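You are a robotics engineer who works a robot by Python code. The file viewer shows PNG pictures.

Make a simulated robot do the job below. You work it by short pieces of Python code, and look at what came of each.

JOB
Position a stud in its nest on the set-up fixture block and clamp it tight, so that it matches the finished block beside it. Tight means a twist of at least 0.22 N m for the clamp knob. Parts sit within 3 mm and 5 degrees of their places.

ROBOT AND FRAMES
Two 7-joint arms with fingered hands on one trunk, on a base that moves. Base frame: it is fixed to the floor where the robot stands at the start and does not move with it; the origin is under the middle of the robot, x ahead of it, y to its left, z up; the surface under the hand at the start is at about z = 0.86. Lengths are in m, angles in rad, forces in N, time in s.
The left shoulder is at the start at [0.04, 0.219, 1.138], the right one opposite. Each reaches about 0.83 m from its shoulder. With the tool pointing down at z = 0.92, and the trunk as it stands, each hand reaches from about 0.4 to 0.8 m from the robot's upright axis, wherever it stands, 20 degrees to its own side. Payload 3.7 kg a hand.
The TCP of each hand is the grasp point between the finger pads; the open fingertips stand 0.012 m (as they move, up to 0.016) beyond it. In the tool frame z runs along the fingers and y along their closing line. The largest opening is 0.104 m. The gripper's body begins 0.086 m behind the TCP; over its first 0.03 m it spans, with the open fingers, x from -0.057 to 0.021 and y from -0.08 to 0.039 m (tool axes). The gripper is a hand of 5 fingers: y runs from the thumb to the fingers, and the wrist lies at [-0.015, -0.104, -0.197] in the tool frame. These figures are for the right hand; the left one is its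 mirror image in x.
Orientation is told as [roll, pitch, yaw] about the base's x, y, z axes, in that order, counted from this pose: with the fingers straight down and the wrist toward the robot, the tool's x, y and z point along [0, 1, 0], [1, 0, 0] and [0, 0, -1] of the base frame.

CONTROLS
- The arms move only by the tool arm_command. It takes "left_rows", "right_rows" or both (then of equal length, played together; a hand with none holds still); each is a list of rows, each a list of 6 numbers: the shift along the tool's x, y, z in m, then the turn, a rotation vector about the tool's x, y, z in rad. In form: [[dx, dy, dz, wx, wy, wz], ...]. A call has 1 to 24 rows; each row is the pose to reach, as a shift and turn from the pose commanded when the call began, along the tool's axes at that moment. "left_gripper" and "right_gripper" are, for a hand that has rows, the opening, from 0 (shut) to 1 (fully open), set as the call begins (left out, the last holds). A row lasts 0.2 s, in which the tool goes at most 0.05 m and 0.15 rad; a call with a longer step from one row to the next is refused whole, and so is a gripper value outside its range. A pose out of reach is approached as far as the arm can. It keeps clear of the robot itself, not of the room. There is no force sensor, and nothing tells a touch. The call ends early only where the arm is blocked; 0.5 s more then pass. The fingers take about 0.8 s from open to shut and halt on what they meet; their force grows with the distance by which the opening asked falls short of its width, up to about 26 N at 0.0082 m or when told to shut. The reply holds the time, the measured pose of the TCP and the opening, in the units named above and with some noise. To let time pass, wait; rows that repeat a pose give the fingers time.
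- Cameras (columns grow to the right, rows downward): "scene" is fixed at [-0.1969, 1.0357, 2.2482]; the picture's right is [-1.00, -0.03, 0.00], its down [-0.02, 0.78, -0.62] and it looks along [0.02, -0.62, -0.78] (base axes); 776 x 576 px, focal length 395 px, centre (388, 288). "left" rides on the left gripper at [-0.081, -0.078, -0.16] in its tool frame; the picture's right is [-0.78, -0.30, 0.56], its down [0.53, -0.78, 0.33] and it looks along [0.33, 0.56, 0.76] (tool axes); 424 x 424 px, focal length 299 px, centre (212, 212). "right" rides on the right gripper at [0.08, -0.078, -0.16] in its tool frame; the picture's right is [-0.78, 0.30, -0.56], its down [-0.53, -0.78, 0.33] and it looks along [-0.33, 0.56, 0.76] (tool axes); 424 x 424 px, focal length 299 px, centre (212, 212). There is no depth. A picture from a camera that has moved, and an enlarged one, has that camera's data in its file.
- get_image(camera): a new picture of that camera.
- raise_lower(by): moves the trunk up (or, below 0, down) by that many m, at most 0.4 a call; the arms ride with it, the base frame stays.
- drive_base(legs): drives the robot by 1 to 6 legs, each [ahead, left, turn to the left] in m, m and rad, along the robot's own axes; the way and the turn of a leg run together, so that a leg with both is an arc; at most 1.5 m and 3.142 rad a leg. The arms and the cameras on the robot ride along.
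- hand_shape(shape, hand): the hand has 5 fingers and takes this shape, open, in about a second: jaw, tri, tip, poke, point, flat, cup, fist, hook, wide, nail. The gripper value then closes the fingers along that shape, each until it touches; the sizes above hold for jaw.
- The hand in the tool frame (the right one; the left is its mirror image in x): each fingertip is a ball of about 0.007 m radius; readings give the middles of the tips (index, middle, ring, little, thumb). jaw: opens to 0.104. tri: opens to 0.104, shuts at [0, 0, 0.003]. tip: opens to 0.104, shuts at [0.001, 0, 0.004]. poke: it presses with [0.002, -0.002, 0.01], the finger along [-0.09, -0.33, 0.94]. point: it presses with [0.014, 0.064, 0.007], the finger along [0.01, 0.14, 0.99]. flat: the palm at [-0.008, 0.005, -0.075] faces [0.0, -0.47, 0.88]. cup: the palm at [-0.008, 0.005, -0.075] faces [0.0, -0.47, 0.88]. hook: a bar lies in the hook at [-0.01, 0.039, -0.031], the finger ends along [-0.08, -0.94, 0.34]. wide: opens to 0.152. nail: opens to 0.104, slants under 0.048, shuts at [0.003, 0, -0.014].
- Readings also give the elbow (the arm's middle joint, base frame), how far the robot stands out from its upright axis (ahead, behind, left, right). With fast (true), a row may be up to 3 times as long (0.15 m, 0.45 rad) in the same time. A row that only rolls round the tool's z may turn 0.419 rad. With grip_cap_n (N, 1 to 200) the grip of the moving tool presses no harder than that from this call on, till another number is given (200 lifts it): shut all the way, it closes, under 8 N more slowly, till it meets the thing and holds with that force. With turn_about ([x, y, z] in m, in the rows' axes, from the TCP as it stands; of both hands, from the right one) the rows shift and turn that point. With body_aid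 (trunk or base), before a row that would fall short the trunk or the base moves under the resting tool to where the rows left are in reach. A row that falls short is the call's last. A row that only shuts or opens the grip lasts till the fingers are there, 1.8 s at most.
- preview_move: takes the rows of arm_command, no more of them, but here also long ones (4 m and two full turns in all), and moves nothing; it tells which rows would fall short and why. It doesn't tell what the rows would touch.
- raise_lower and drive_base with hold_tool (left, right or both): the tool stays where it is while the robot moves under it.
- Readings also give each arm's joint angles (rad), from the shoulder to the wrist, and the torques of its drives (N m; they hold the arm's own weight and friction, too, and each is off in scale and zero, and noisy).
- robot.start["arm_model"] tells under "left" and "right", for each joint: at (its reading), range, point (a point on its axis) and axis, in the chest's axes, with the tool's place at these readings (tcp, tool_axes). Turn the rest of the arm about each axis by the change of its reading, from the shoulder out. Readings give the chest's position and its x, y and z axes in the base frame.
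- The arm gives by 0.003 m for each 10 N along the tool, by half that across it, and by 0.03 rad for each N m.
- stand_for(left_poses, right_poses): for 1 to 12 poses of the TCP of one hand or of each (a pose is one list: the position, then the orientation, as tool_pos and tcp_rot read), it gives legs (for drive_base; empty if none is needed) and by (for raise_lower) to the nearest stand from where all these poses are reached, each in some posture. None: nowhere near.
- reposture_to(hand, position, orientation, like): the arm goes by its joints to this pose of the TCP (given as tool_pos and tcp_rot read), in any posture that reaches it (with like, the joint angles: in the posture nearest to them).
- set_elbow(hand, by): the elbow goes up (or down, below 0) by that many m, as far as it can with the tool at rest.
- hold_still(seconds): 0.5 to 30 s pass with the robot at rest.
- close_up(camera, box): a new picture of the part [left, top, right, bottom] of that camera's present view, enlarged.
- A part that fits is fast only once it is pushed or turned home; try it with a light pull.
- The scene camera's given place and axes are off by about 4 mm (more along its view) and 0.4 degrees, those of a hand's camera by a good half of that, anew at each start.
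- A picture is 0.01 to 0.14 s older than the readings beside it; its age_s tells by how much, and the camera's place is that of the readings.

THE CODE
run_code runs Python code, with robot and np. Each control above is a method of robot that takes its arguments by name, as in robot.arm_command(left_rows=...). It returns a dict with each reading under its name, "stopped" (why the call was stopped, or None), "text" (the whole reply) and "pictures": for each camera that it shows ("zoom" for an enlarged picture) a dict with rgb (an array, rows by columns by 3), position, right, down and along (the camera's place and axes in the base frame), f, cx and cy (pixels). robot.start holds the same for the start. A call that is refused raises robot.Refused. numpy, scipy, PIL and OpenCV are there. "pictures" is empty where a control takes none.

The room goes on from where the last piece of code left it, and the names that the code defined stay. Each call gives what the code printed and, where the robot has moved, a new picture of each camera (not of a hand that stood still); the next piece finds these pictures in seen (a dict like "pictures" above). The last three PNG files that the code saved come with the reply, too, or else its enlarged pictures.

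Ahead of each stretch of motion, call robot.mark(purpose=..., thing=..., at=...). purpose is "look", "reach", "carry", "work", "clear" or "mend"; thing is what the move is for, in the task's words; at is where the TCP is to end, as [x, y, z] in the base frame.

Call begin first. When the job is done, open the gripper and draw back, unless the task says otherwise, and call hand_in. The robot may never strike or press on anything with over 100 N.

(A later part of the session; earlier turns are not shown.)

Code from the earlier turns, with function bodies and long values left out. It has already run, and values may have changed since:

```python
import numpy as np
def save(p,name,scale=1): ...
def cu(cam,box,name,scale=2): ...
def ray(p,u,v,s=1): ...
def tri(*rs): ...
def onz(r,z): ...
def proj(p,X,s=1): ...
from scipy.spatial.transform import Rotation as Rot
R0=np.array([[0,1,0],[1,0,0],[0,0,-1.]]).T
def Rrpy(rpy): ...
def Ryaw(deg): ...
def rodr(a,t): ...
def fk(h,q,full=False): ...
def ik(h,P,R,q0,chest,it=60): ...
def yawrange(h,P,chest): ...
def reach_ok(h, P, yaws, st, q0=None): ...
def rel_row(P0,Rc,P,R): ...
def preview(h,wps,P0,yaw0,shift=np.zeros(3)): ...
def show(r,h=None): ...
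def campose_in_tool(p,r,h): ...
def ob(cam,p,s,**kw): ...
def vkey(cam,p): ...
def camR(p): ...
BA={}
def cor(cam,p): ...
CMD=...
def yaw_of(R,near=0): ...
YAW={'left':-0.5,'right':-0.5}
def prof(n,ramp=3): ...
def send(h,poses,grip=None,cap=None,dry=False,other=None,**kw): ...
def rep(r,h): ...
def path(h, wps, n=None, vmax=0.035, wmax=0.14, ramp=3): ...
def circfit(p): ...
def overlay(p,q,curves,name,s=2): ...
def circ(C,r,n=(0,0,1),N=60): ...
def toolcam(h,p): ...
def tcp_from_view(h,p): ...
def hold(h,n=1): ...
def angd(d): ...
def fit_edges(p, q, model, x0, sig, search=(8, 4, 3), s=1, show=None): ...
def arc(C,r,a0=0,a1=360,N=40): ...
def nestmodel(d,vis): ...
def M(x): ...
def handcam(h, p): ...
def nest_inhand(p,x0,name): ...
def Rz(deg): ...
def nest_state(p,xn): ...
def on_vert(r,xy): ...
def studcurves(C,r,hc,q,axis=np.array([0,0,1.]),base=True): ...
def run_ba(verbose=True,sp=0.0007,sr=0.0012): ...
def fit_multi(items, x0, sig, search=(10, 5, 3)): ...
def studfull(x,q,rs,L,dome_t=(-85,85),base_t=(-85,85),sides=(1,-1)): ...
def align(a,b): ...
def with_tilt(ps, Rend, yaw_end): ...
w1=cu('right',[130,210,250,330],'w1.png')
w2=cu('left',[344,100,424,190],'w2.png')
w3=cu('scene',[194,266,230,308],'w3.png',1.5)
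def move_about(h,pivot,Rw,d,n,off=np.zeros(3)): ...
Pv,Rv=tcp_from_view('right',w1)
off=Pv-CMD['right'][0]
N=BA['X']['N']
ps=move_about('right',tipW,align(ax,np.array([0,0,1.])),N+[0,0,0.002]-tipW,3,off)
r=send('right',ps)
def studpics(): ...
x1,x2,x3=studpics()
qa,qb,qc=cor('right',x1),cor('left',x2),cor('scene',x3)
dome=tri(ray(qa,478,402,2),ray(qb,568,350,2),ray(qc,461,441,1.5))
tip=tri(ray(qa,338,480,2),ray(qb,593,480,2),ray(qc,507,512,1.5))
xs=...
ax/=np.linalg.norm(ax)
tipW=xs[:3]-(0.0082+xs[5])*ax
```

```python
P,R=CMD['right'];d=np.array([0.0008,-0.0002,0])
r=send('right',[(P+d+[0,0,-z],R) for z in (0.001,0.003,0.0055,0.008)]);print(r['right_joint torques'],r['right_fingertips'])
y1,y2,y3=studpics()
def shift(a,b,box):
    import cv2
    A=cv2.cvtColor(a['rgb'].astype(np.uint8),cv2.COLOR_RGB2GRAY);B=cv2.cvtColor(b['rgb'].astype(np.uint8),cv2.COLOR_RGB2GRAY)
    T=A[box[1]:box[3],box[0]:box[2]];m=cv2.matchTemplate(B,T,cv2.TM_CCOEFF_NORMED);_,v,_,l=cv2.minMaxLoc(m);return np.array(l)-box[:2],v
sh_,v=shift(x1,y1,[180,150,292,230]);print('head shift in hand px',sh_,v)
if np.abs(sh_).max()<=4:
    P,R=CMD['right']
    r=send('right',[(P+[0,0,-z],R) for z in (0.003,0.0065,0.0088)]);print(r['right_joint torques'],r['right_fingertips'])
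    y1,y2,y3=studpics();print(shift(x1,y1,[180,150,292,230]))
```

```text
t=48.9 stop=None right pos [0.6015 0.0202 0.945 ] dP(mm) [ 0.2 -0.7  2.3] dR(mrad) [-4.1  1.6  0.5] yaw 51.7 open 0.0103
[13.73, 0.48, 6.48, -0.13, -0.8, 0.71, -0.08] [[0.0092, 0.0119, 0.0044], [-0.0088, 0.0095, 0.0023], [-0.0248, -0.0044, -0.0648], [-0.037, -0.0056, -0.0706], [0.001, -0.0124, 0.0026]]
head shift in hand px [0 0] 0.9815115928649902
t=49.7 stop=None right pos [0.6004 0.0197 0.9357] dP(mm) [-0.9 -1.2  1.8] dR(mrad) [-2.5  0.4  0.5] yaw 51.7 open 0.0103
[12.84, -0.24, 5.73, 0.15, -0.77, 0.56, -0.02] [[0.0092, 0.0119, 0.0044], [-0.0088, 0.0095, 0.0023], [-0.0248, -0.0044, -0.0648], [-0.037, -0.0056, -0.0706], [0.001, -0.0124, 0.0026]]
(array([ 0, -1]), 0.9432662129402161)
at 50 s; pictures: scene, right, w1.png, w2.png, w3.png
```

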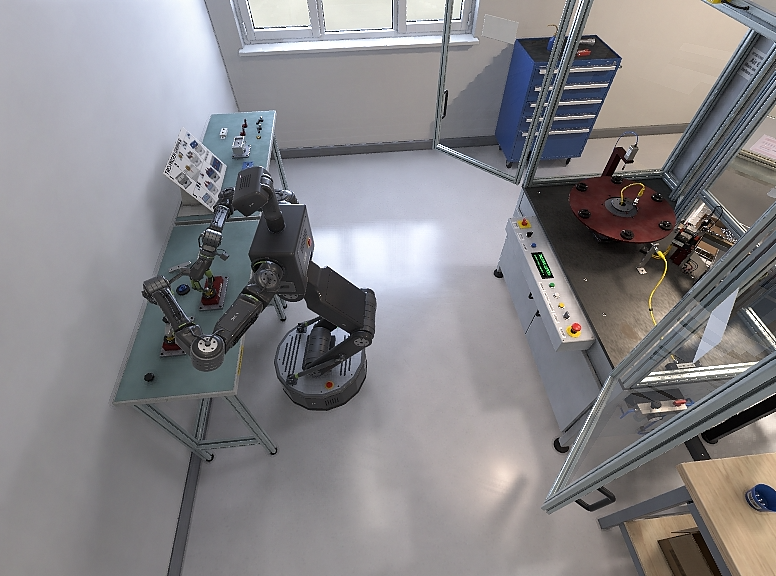

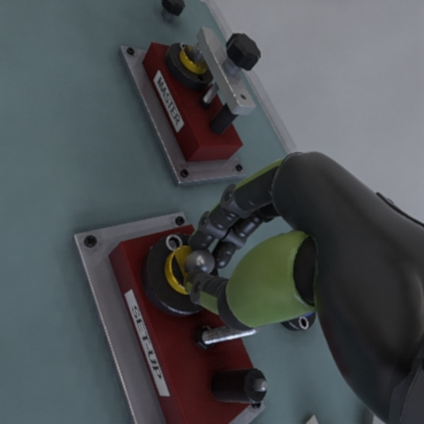

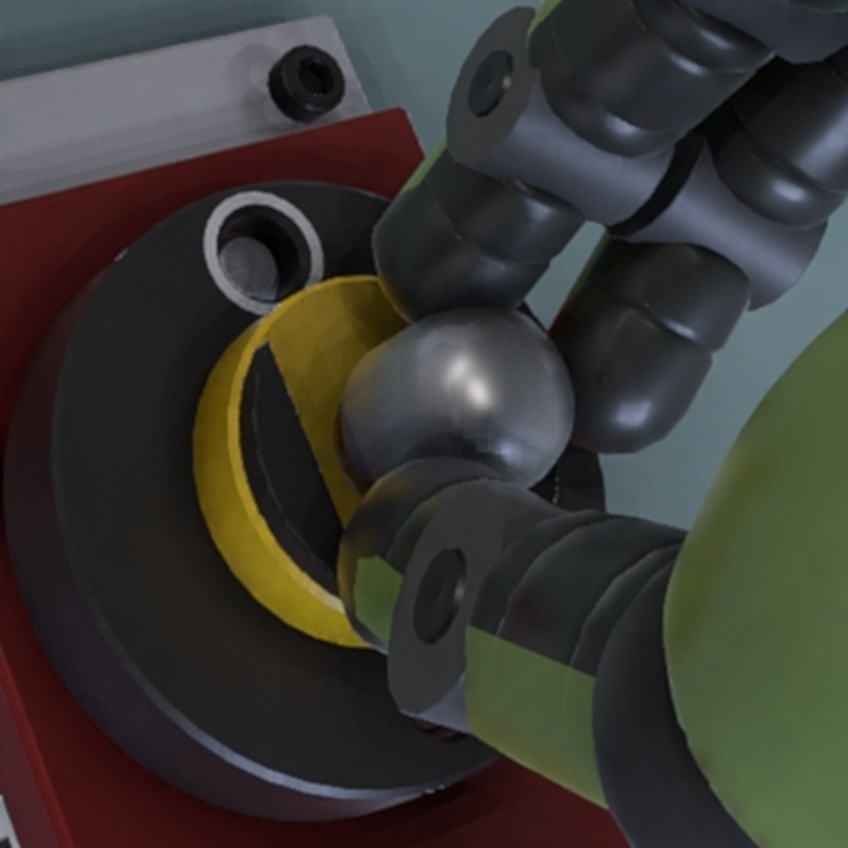

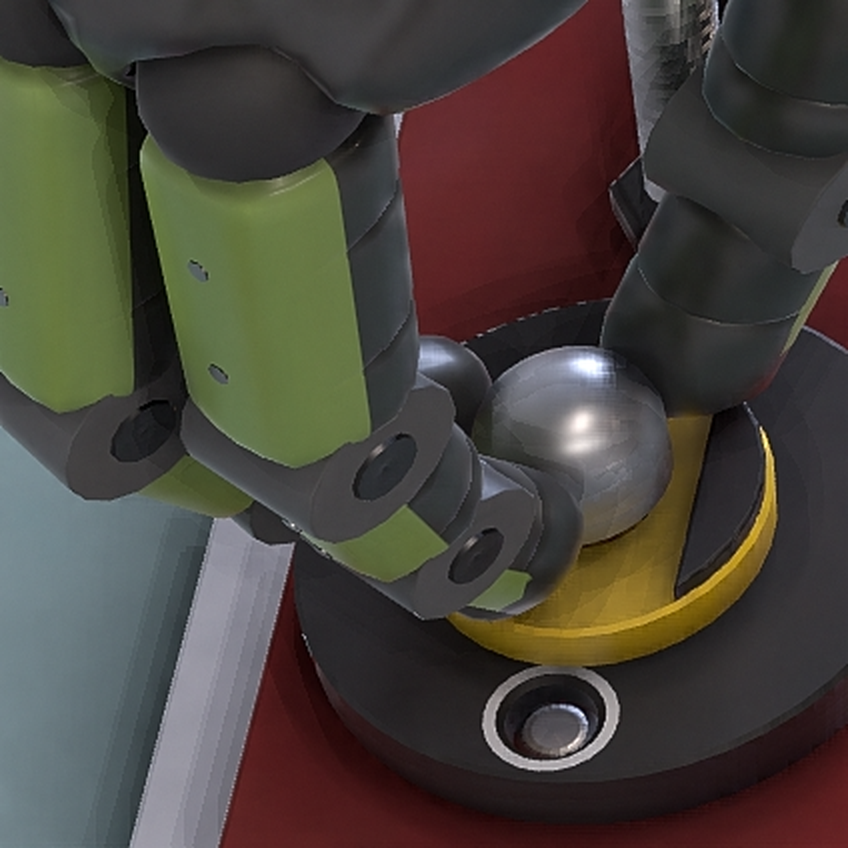

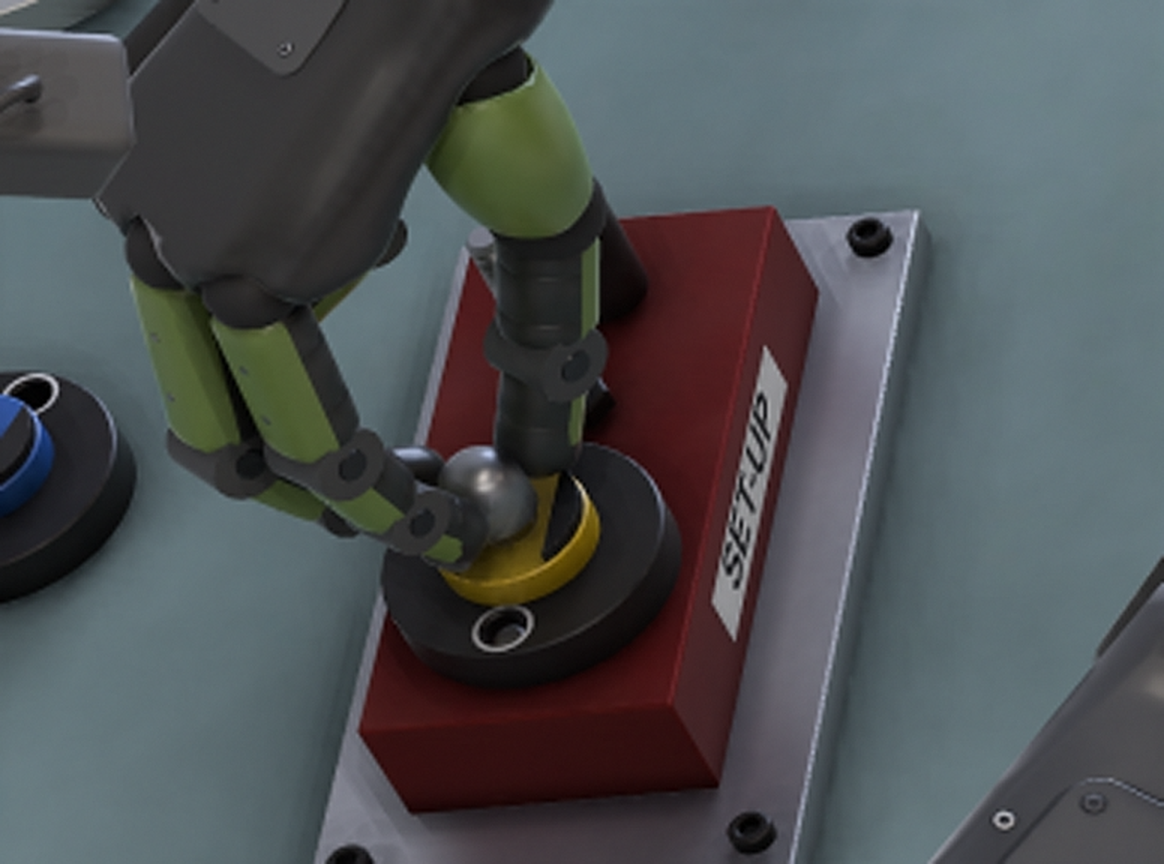

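```python
def predcam(h,P,R):
    t=toolcam(h,dict(f=299.,cx=212.,cy=212.));q=dict(t);q['position']=np.array(P)+R@t['position']
    for k in('right','down','along'): q[k]=R@t[k]
    return q
for P,y in [([0.62,-0.30,1.03],75),([0.62,-0.30,1.0],90),([0.62,-0.30,1.0],100),([0.62,-0.30,1.02],90),([0.60,-0.29,1.02],100)]:
    q=predcam('right',P,Ryaw(y));print(P,y,q['position'],[proj(q,x).round() for x in ([0.604,-0.023,0.95],[0.604,-0.023,1.0],[0.599,0.023,0.93],[0.608,-0.055,0.94])])
```

```text
[0.62, -0.3, 1.03] 75 [ 0.523  -0.3554  1.1893] [array([181.,  57.]), array([202.,  24.]), array([175.,  43.]), array([176.,  82.])]
[0.62, -0.3, 1.0] 90 [ 0.5407 -0.3786  1.1593] [array([242.,  74.]), array([270.,  44.]), array([238.,  64.]), array([233.,  95.])]
[0.62, -0.3, 1.0] 100 [ 0.5555 -0.3912  1.1593] [array([269., 100.]), array([298.,  74.]), array([267.,  92.]), array([258., 118.])]
[0.62, -0.3, 1.02] 90 [ 0.5407 -0.3786  1.1793] [array([232.,  84.]), array([258.,  57.]), array([229.,  74.]), array([223., 105.])]
[0.6, -0.29, 1.02] 100 [ 0.5355 -0.3812  1.1793] [array([266., 123.]), array([294., 101.]), array([264., 113.]), array([255., 142.])]
at 50 s; pictures: none, as the robot has not moved
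```

```python
robot.mark(purpose='clear',thing='stud',at=[0.62,-0.30,1.03])
r=send('right',hold('right'),grip=0.30)
P=CMD['right'][0]
ps=path('right',[([P[0],P[1],1.04],YAW['right']),([0.62,-0.30,1.03],76)],vmax=0.04)
print(len(ps),[p.round(3).tolist() for p,_ in ps])
pv=send('right',ps,dry=True)
if 'every row' in pv['text']:
    r=send('right',ps);print(r['right_joint angles'])
    z1_=cu('left',[344,100,424,190],'w2.png');z2_=cu('scene',[194,266,230,308],'w3.png',1.5);z3_=cu('right',[120,10,240,130],'w1.png')
```

```text
t=51.2 stop=None right pos [0.6006 0.0197 0.9354] dP(mm) [-0.7 -1.2  1.5] dR(mrad) [-1.7 -0.2 -2.5] yaw 51.6 open 0.0316
13 [[0.601, 0.021, 0.944], [0.601, 0.021, 0.963], [0.601, 0.018, 0.993], [0.603, -0.007, 1.021], [0.605, -0.045, 1.031], [0.607, -0.084, 1.034], [0.61, -0.123, 1.034], [0.612, -0.163, 1.034], [0.614, -0.202, 1.033], [0.617, -0.241, 1.032], [0.618, -0.271, 1.031], [0.619, -0.29, 1.03], [0.62, -0.3, 1.03]]
every row is in reach
right fingertips at the last pose, as now bent (base frame): [[0.615, -0.276, 1.027], [0.632, -0.281, 1.027], [0.641, -0.314, 1.088], [0.653, -0.317, 1.094], [0.613, -0.324, 1.028]]
t=54.3 stop=None right pos [ 0.6176 -0.3006  1.0295] dP(mm) [-2.4 -0.6 -0.5] dR(mrad) [-0.2 -1.   3.5] yaw 76.2 open 0.0316
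[1.326, 1.248, -1.016, 1.958, 1.997, -1.368, -0.616]
at 54 s; pictures: scene, right, w2.png, w3.png, w1.png
```

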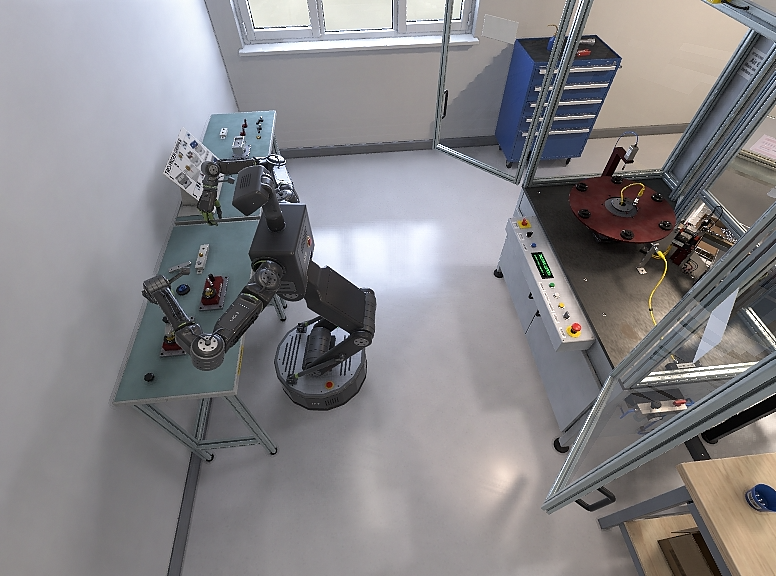

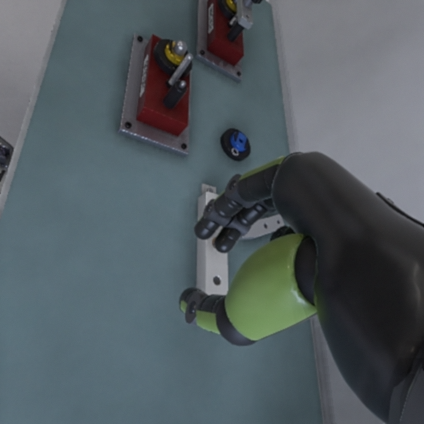

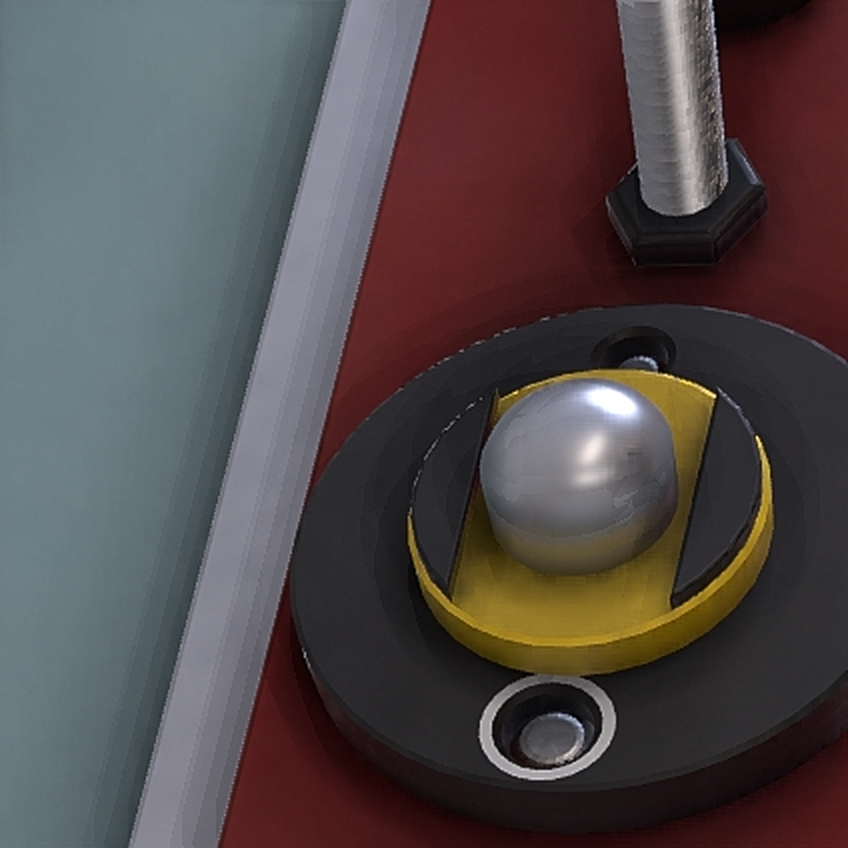

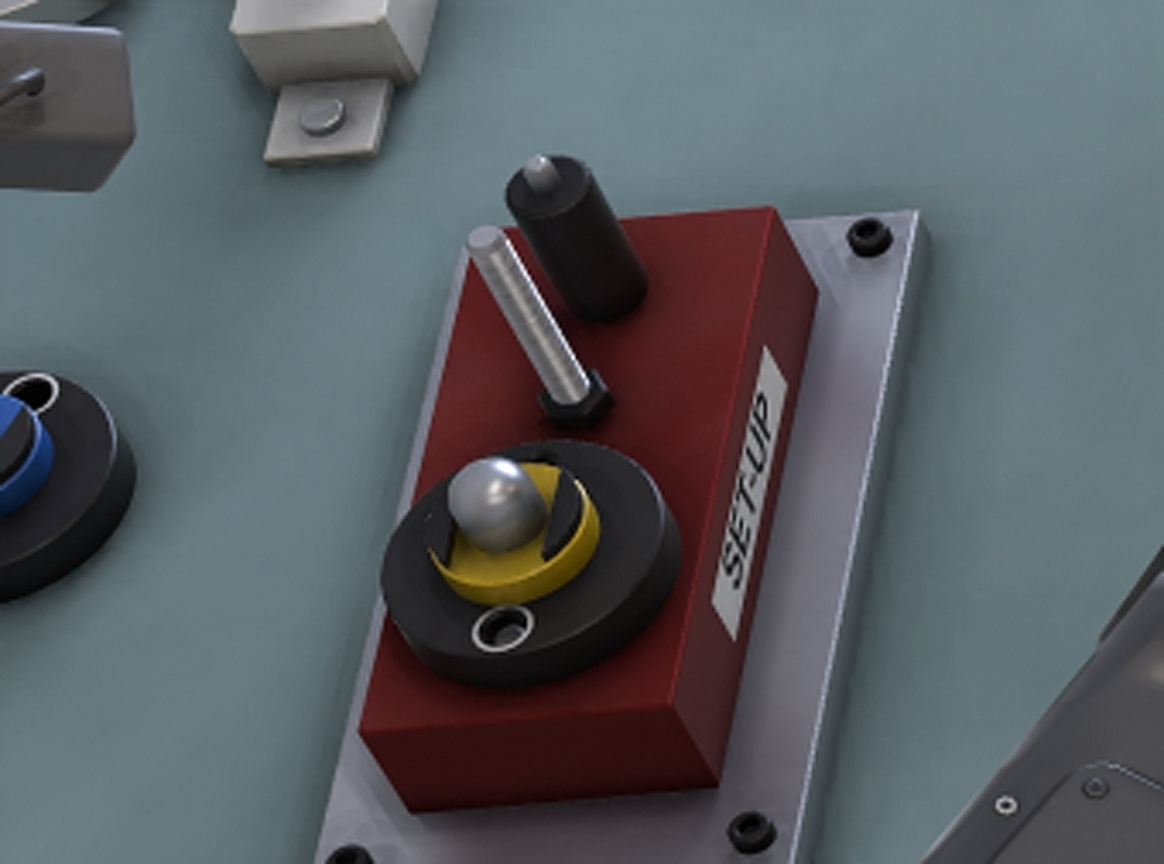

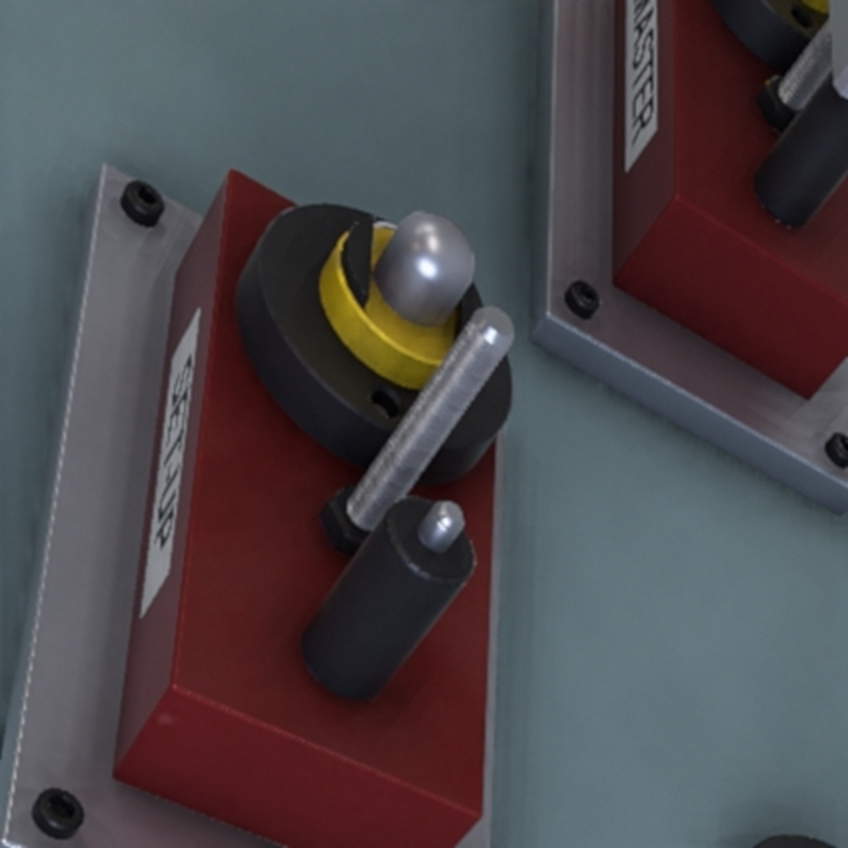

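```python
ob('right',z3_,2,post=(495,321),heel=(447,511),bNL=(232,171),bNR=(174,686),bFR=(481,813),sNL=(144,198),sNR=(60,808),mNR=(677,196),msNR=(584,296))
run_ba(verbose=['post','heel','stH','stM','stN1','stN2'])
X=BA['X'];sa=angd((X['stN1']+X['stN2'])/2-X['stH']);print(sa,angd(X['stM']-X['stH']))
G=X['stM']+0.004*np.array([np.cos(np.radians(sa)),np.sin(np.radians(sa)),0]);print(G)
robot.mark(purpose='reach',thing='clamp strap',at=[float(G[0]),float(G[1]),0.872])
ps=path('left',[([G[0]-0.01,G[1]+0.03,1.02],sa+90),([G[0]+0.001,G[1]+0.002,0.912],sa+90)],vmax=0.04)
print(len(ps),[p.round(3).tolist() for p,_ in ps])
pv=send('left',ps,dry=True)
if 'every row' in pv['text']:
    r=send('left',ps,grip=0.44);print(r['left_joint angles'],r['left_fingertips'])
    A1=cu('left',[130,170,330,370],'A1.png')
```

```text
rms px 0.93 tips mm [-1.1 -0.   0.2 -0.2  0.3  0.1 -0.5  0.3 -0.2  0.3]
  outlier right rkA 145 343 [ 4.7 -5.4]
left [-0.0025  0.0004  0.0027  0.0022 -0.0055  0.0004]
right [ 0.      0.001   0.0006 -0.0041 -0.0001  0.0006]
post [ 0.6043 -0.0223  0.957 ] [0.0003 0.0004 0.0008]
heel [ 0.6083 -0.0539  0.9432] [0.0004 0.0004 0.0009]
stH [ 0.8407 -0.1385  0.8721] [0.0008 0.0005 0.0011]
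stM [ 0.8134 -0.1549  0.8718] [0.0008 0.0005 0.0011]
stN1 [ 0.7626 -0.177   0.8718] [0.0007 0.0005 0.0011]
stN2 [ 0.7699 -0.189   0.8711] [0.0007 0.0005 0.0011]
-149.10958915175928 -148.94337274815624
[ 0.81   -0.157   0.8718]
15 [[0.639, 0.182, 1.059], [0.648, 0.165, 1.057], [0.661, 0.14, 1.054], [0.678, 0.107, 1.05], [0.695, 0.074, 1.045], [0.712, 0.041, 1.041], [0.73, 0.008, 1.036], [0.747, -0.025, 1.03], [0.764, -0.057, 1.023], [0.78, -0.089, 1.012], [0.795, -0.119, 0.995], [0.805, -0.139, 0.966], [0.808, -0.148, 0.939], [0.81, -0.153, 0.921], [0.811, -0.155, 0.912]]
every row is in reach
left fingertips at the last pose, as now bent (base frame): [[0.825, -0.198, 0.909], [0.839, -0.188, 0.909], [0.828, -0.138, 0.968], [0.837, -0.131, 0.975], [0.787, -0.119, 0.91]]
t=58.4 stop=None left pos [ 0.809  -0.1577  0.9134] dP(mm) [-2.  -2.7  1.4] dR(mrad) [-1.2  3.9  5.7] yaw -58.8 open 0.0449
[1.618, 0.075, -1.805, 1.061, 1.775, -0.747, -0.077] [[-0.0079, 0.0298, 0.0037], [0.0085, 0.0304, 0.0042], [0.0248, -0.0066, -0.0545], [0.0367, -0.0078, -0.0622], [-0.0007, -0.0308, 0.0028]]
at 58 s; pictures: scene, left, A1.png
```

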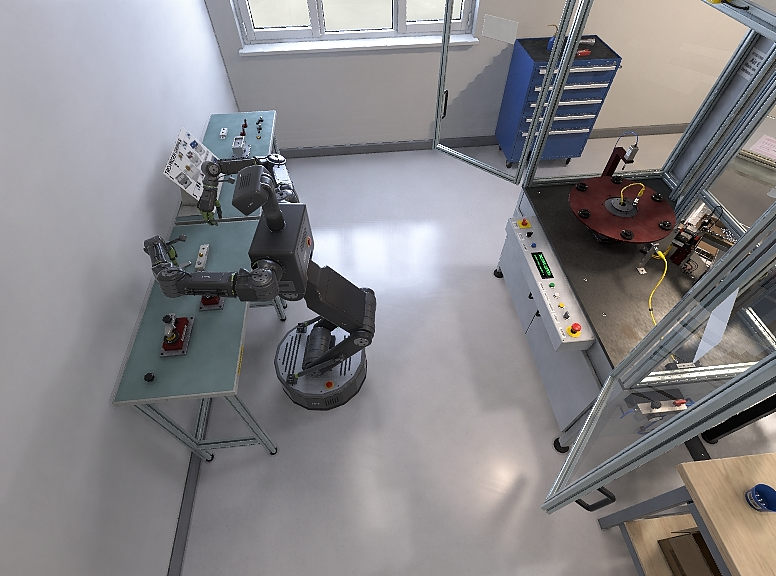

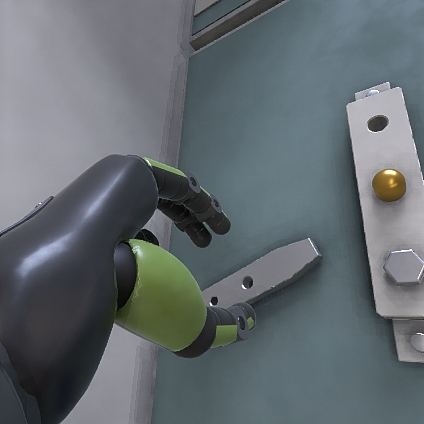

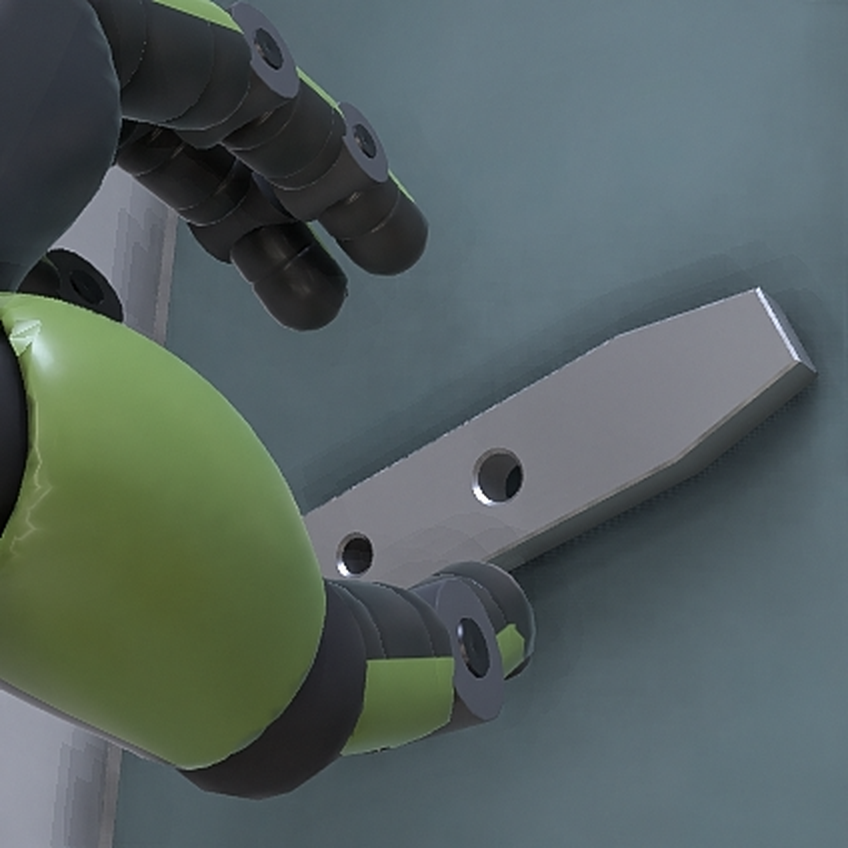

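```python
ob('left',A1,2,stM=(497,476),stH=(354,555),stN1=(799,360),stN2=(756,289))
run_ba(verbose=['stH','stM','stN1','stN2'])
X=BA['X'];sa=0.5*(angd((X['stN1']+X['stN2'])/2-X['stH'])+angd(X['stM']-X['stH']));print(sa)
G=X['stM']+0.004*np.array([np.cos(np.radians(sa)),np.sin(np.radians(sa)),0])
Pv,Rv=tcp_from_view('left',A1);off=Pv-CMD['left'][0];eR=Rot.from_matrix(Rv@CMD['left'][1].T).as_rotvec();print('off',off,eR)
yaw=sa+90-np.degrees(eR[2])
tgt=np.r_[G[:2],G[2]+0.0008]-off
r=send('left',path('left',[(tgt,yaw)],n=4));print(r['left_joint torques'],r['left_fingertips'])
A2=cu('left',[130,160,330,360],'A2.png')
q=cor('left',A2);print([proj(q,X[n],2).round() for n in ('stM','stN1','stN2')])
```

```text
rms px 0.93 tips mm [-1.1 -0.   0.2 -0.2  0.3  0.2 -0.5  0.4 -0.2  0.3]
  outlier right rkA 145 343 [ 4.7 -5.3]
left [-0.0024  0.0002  0.0026  0.0018 -0.0058  0.0004]
right [ 0.      0.001   0.0007 -0.004  -0.0001  0.0006]
stH [ 0.841  -0.1385  0.8719] [0.0007 0.0004 0.001 ]
stM [ 0.8136 -0.155   0.8716] [0.0007 0.0004 0.001 ]
stN1 [ 0.7628 -0.1771  0.8716] [0.0006 0.0004 0.0011]
stN2 [ 0.7702 -0.1891  0.8708] [0.0006 0.0004 0.0011]
-149.01993872599536
off [-0.0007 -0.0025  0.0001] [0.0013 0.0023 0.0046]
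t=59.7 stop=None left pos [ 0.8098 -0.1559  0.8735] dP(mm) [-1.1 -1.3  1.2] dR(mrad) [ 0.9  6.3 -1.3] yaw -59.4 open 0.0449
[19.41, -0.97, 4.96, -0.58, 0.06, 0.59, -0.04] [[-0.0079, 0.0298, 0.0037], [0.0085, 0.0304, 0.0042], [0.0248, -0.0066, -0.0545], [0.0367, -0.0078, -0.0622], [-0.0007, -0.0308, 0.0028]]
[array([376., 474.]), array([717., 325.]), array([671., 245.])]
at 60 s; pictures: scene, left, A2.png
```

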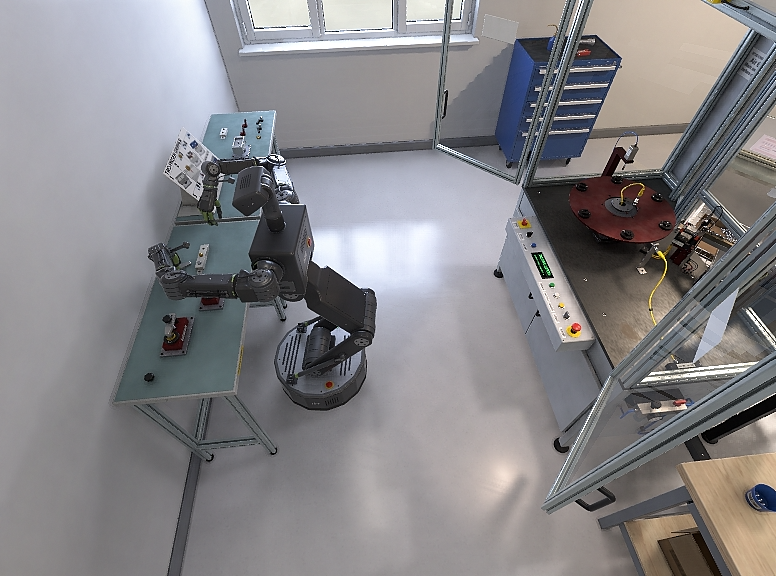

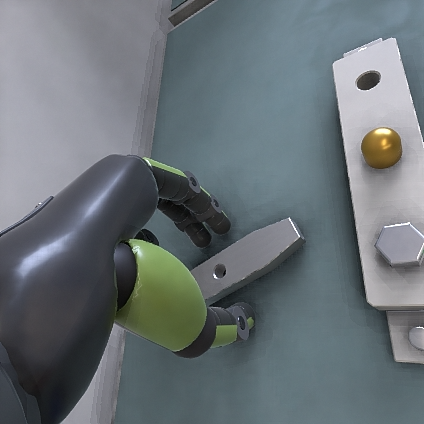

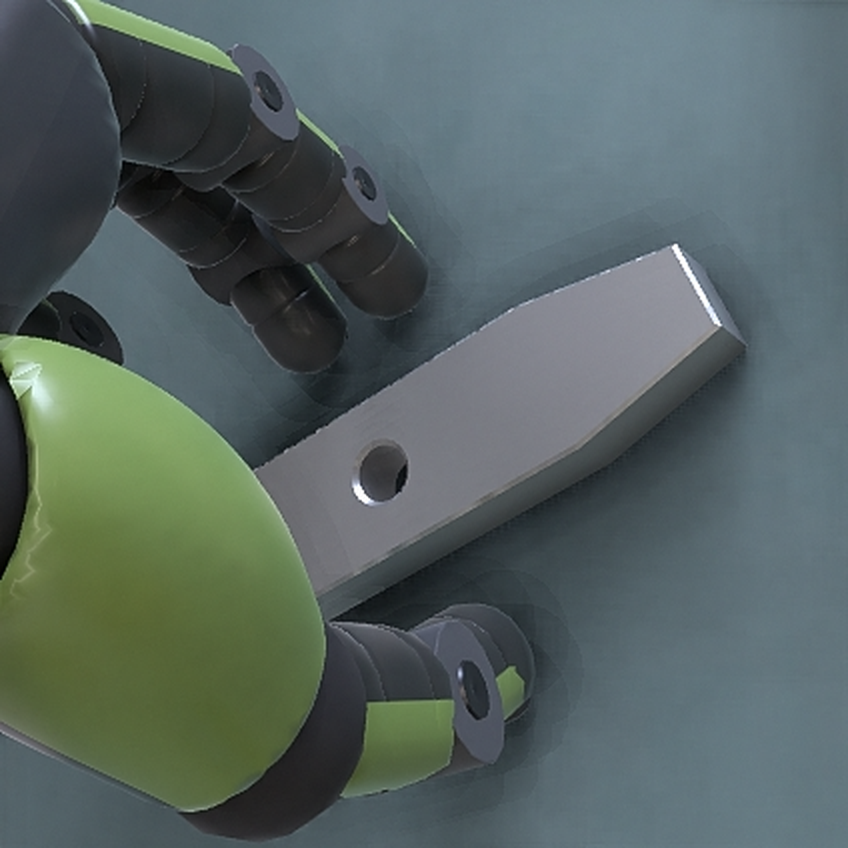

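```python
ob('left',A2,2,stM=(380,472),stN1=(720,324),stN2=(673,245))
run_ba(verbose=['stM'])
Pv,Rv=tcp_from_view('left',A2);RH=Rv@R0.T;mH=RH.T@(BA['X']['stM']-Pv);print('mid hole in hand',mH,Pv)
if -0.003<mH[2]<0.001:
    dz=min(0,mH[2]+0.0005)
    r=send('left',[(CMD['left'][0]+[0,0,dz],CMD['left'][1])],grip=0,cap=16);print(r['left_joint torques'],r['left_fingertips'])
    A3=cu('left',[165,190,315,340],'A3.png')
```

```text
rms px 0.93 tips mm [-1.1 -0.1  0.2 -0.3  0.4  0.2 -0.5  0.4 -0.2  0.3]
  outlier right rkA 145 343 [ 4.7 -5.3]
left [-0.0024  0.0002  0.0025  0.0018 -0.0057  0.0006]
right [-0.      0.001   0.0008 -0.0041 -0.0001  0.0007]
stM [ 0.8136 -0.155   0.8715] [0.0006 0.0004 0.001 ]
mid hole in hand [-0.0003  0.0026 -0.0003] [ 0.8115 -0.1566  0.8718]
t=61.6 stop=None left pos [ 0.8098 -0.1558  0.8733] dP(mm) [-1.1 -1.2  1. ] dR(mrad) [-0.8  5.3 -1.3] yaw -59.4 open 0.0201
[19.4, -0.7, 4.87, -0.79, 0.0, 0.68, -0.06] [[-0.0082, 0.0171, 0.0044], [0.0088, 0.0163, 0.0038], [0.0252, -0.0072, -0.0597], [0.0362, -0.0086, -0.0662], [-0.0001, -0.017, 0.0023]]
at 62 s; pictures: scene, left, A3.png
```

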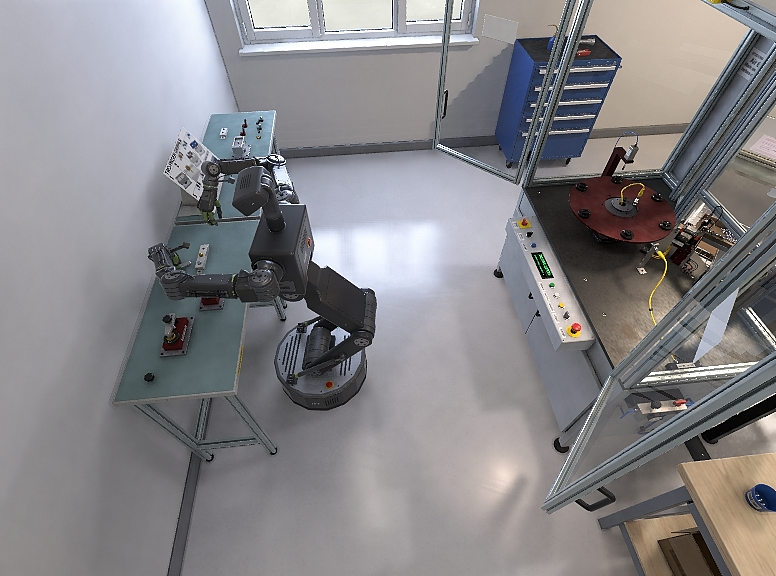

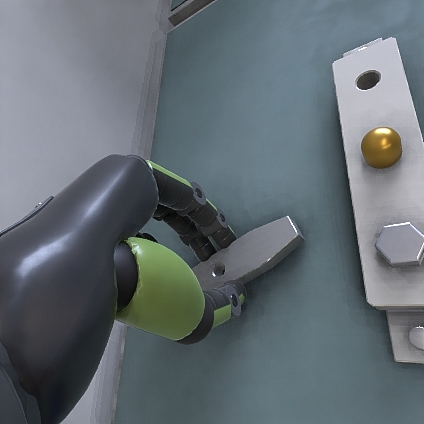

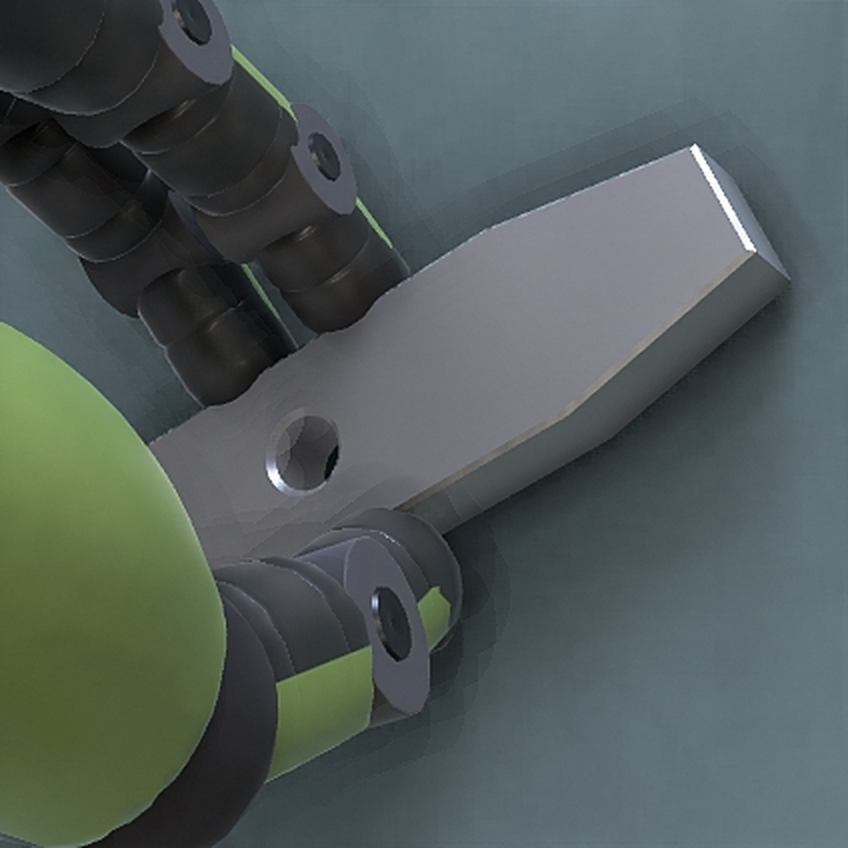

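```python
def seg(a,b,n=20,t0=0.08,t1=0.92): return np.array(a)+np.outer(np.linspace(t0,t1,n),np.array(b)-np.array(a))
def strapcurves(d):
    w,xt,xn_,wn,th,rh=d;c=0.0006
    # strap frame: x to the nose, z up, origin at the top of the mid hole; +y is the fingers' side of the left hand
    return [seg([0.013,w,-c],[xt,w,-c]),seg([xt,w,-c],[xn_,wn,-c]),seg([0.012,-w,-th],[xt,-w,-th]),seg([xt,-w,-th],[xn_,-wn,-th]),seg([xn_,wn,-th],[xn_,-wn,-th],12),
            seg([0.012,-w,-c],[xt,-w,-c]),seg([xt,-w,-c],[xn_,-wn,-c]),seg([xn_-c,wn-c,0],[xn_-c,-wn+c,0],12),arc([0,0,0],rh,N=30),seg([-0.018,w,-c],[-0.012,w,-c],6)]
def Rpose(x): return Rot.from_euler('xy',[x[3],x[4]]).as_matrix()@Rot.from_euler('z',x[5]).as_matrix()
q=handcam('left',A3);c=onz(ray(q,303,451,2),-0.0003);n_=onz(ray(q,723,198,2),-0.0003);print(c,n_,angd(n_-c))
d0=[0.012,0.033,0.0555,0.0075,0.012,0.0051]
def M(x):
    R=Rot.from_euler('z',x[2]).as_matrix();return [k@R.T+[x[0],x[1],-0.0003] for k in strapcurves(x[3:])]
xs=fit_edges(A3,q,M,[c[0],c[1],np.radians(angd(n_-c))]+d0,[.002,.002,.05,.001,.003,.002,.001,.001,.001],show='A3.png');print(xs);SD=xs[3:]
def strap_inhand(p,x0,name):
    return fit_edges(p,handcam('left',p),lambda x:[k@Rpose(x).T+x[:3] for k in strapcurves(SD)],x0,[.002,.002,.002,.06,.06,.05],search=(12,6,3),show=name)
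xst0=strap_inhand(A3,[xs[0],xs[1],-0.0003,0,0,xs[2]],None);print(xst0,np.degrees(xst0[3:]))
robot.mark(purpose='carry',thing='clamp strap',at=[0.604,-0.020,0.949])
P,R=CMD['left']
r=send('left',[(P+[0,0,z],R) for z in (0.006,0.018,0.035,0.05)]);print(r['left_fingertips'])
A4=cu('left',[165,190,315,340],'A4.png')
xst=strap_inhand(A4,xst0,'A4.png');print(xst,np.degrees(xst[3:]))
```

```text
[ 0.001   0.0027 -0.0003] [ 0.0011 -0.0522 -0.0003] -89.89841291299653
edge fit med px 0.13 n 180
[ 0.0008  0.0024 -1.5587  0.0119  0.0297  0.0547  0.007   0.012   0.0042]
edge fit med px 0.26 n 180
[ 0.0003  0.0019  0.0007  0.0513  0.0068 -1.533 ] [  2.9367   0.392  -87.8328]
t=62.9 stop=None left pos [ 0.8088 -0.1561  0.9238] dP(mm) [-2.1 -1.5  1.5] dR(mrad) [ 0.9  6.3 -1.3] yaw -59.4 open 0.02
[[-0.0082, 0.0171, 0.0044], [0.0088, 0.0163, 0.0038], [0.025, -0.0044, -0.0656], [0.0369, -0.0044, -0.0714], [-0.0001, -0.017, 0.0023]]
edge fit med px 0.28 n 180
[-0.      0.0019  0.0007  0.0569 -0.0005 -1.5303] [  3.2628  -0.0308 -87.6802]
at 63 s; pictures: scene, left, A3.png, A4.png
```

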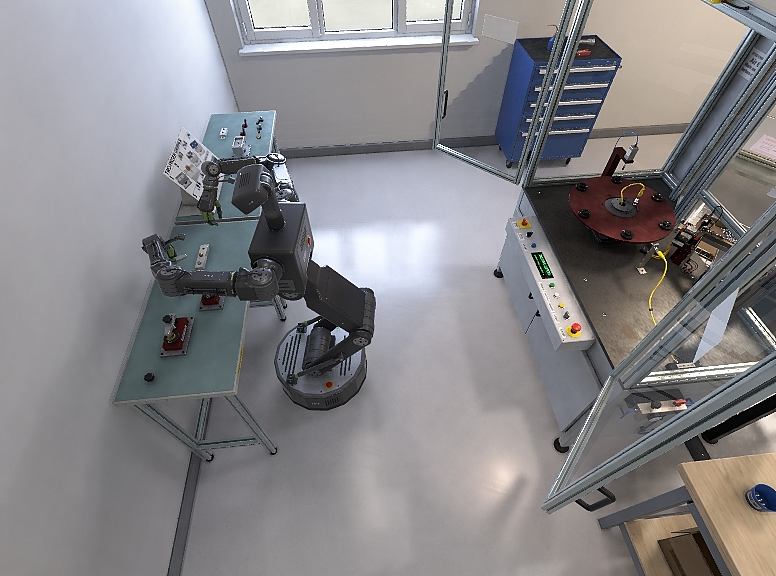

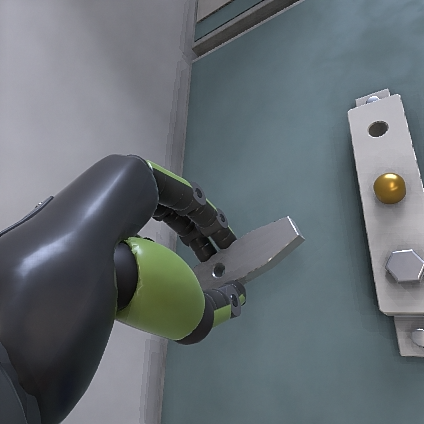

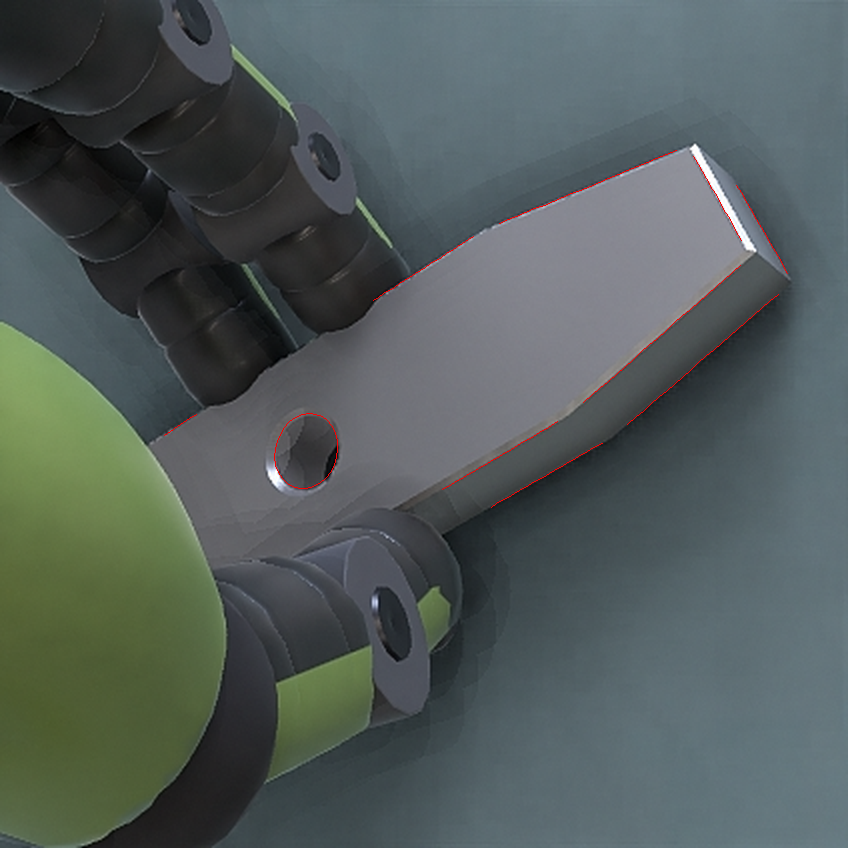

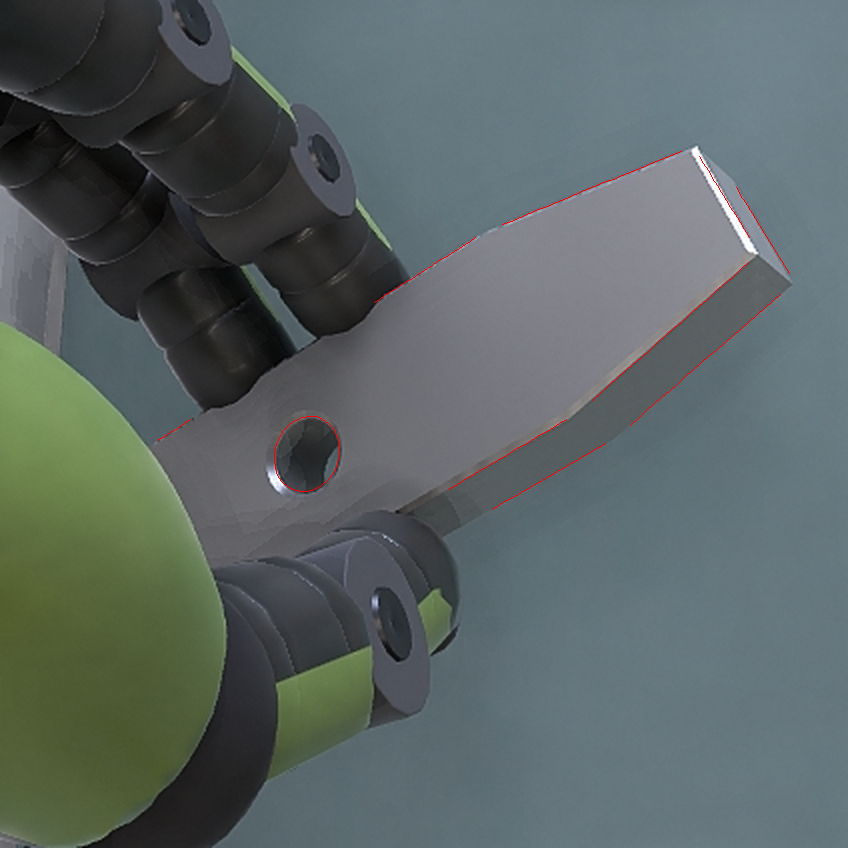

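```python
holeH=np.array([0.0006,0.0025,-0.0003]);yaw=97.2+89.2-360
X=BA['X'];Pt=np.r_[X['post'][:2],0.975]-Rz(yaw)@holeH-np.array([-0.001,-0.002,0.001]);print(Pt)
ps=path('left',[([0.79,-0.145,1.0],-68),([Pt[0]+0.01,Pt[1]-0.005,1.015],yaw+4),(Pt,yaw)],vmax=0.035,wmax=0.14)
print(len(ps),[p.round(3).tolist() for p,_ in ps])
pv=send('left',ps,dry=True)
if 'every row' in pv['text'] and len(ps)<=24:
    r=send('left',ps);print(r['left_joint angles'],r['left_fingertips'])
    B1=cu('left',[165,190,335,360],'B1.png');B2=cu('right',[135,5,245,115],'B2.png');B3=cu('scene',[190,262,230,308],'B3.png',1.5)
```

```text
[ 0.6057 -0.0178  0.9743]
19 [[0.809, -0.154, 0.93], [0.804, -0.152, 0.946], [0.796, -0.147, 0.969], [0.782, -0.138, 0.985], [0.768, -0.129, 0.993], [0.755, -0.12, 0.998], [0.742, -0.111, 1.002], [0.729, -0.102, 1.004], [0.716, -0.093, 1.006], [0.703, -0.084, 1.008], [0.689, -0.075, 1.009], [0.676, -0.065, 1.009], [0.663, -0.056, 1.01], [0.65, -0.047, 1.009], [0.637, -0.038, 1.008], [0.624, -0.029, 1.005], [0.613, -0.022, 0.997], [0.608, -0.019, 0.982], [0.606, -0.018, 0.974]]
every row is in reach
left fingertips at the last pose, as now bent (base frame): [[0.587, -0.013, 0.971], [0.589, -0.03, 0.971], [0.612, -0.044, 1.041], [0.614, -0.056, 1.046], [0.622, -0.018, 0.972]]
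t=67.1 stop=None left pos [ 0.6046 -0.0201  0.9732] dP(mm) [-1.1 -2.3 -1.1] dR(mrad) [0.4 5.1 4.9] yaw -173.3 open 0.02
[1.532, 0.3, -1.473, 1.478, 2.162, -1.801, -1.744] [[-0.0082, 0.0171, 0.0044], [0.0088, 0.0163, 0.0038], [0.025, -0.0044, -0.0656], [0.0369, -0.0044, -0.0714], [-0.0001, -0.017, 0.0023]]
at 67 s; pictures: scene, left, B1.png, B2.png, B3.png
```

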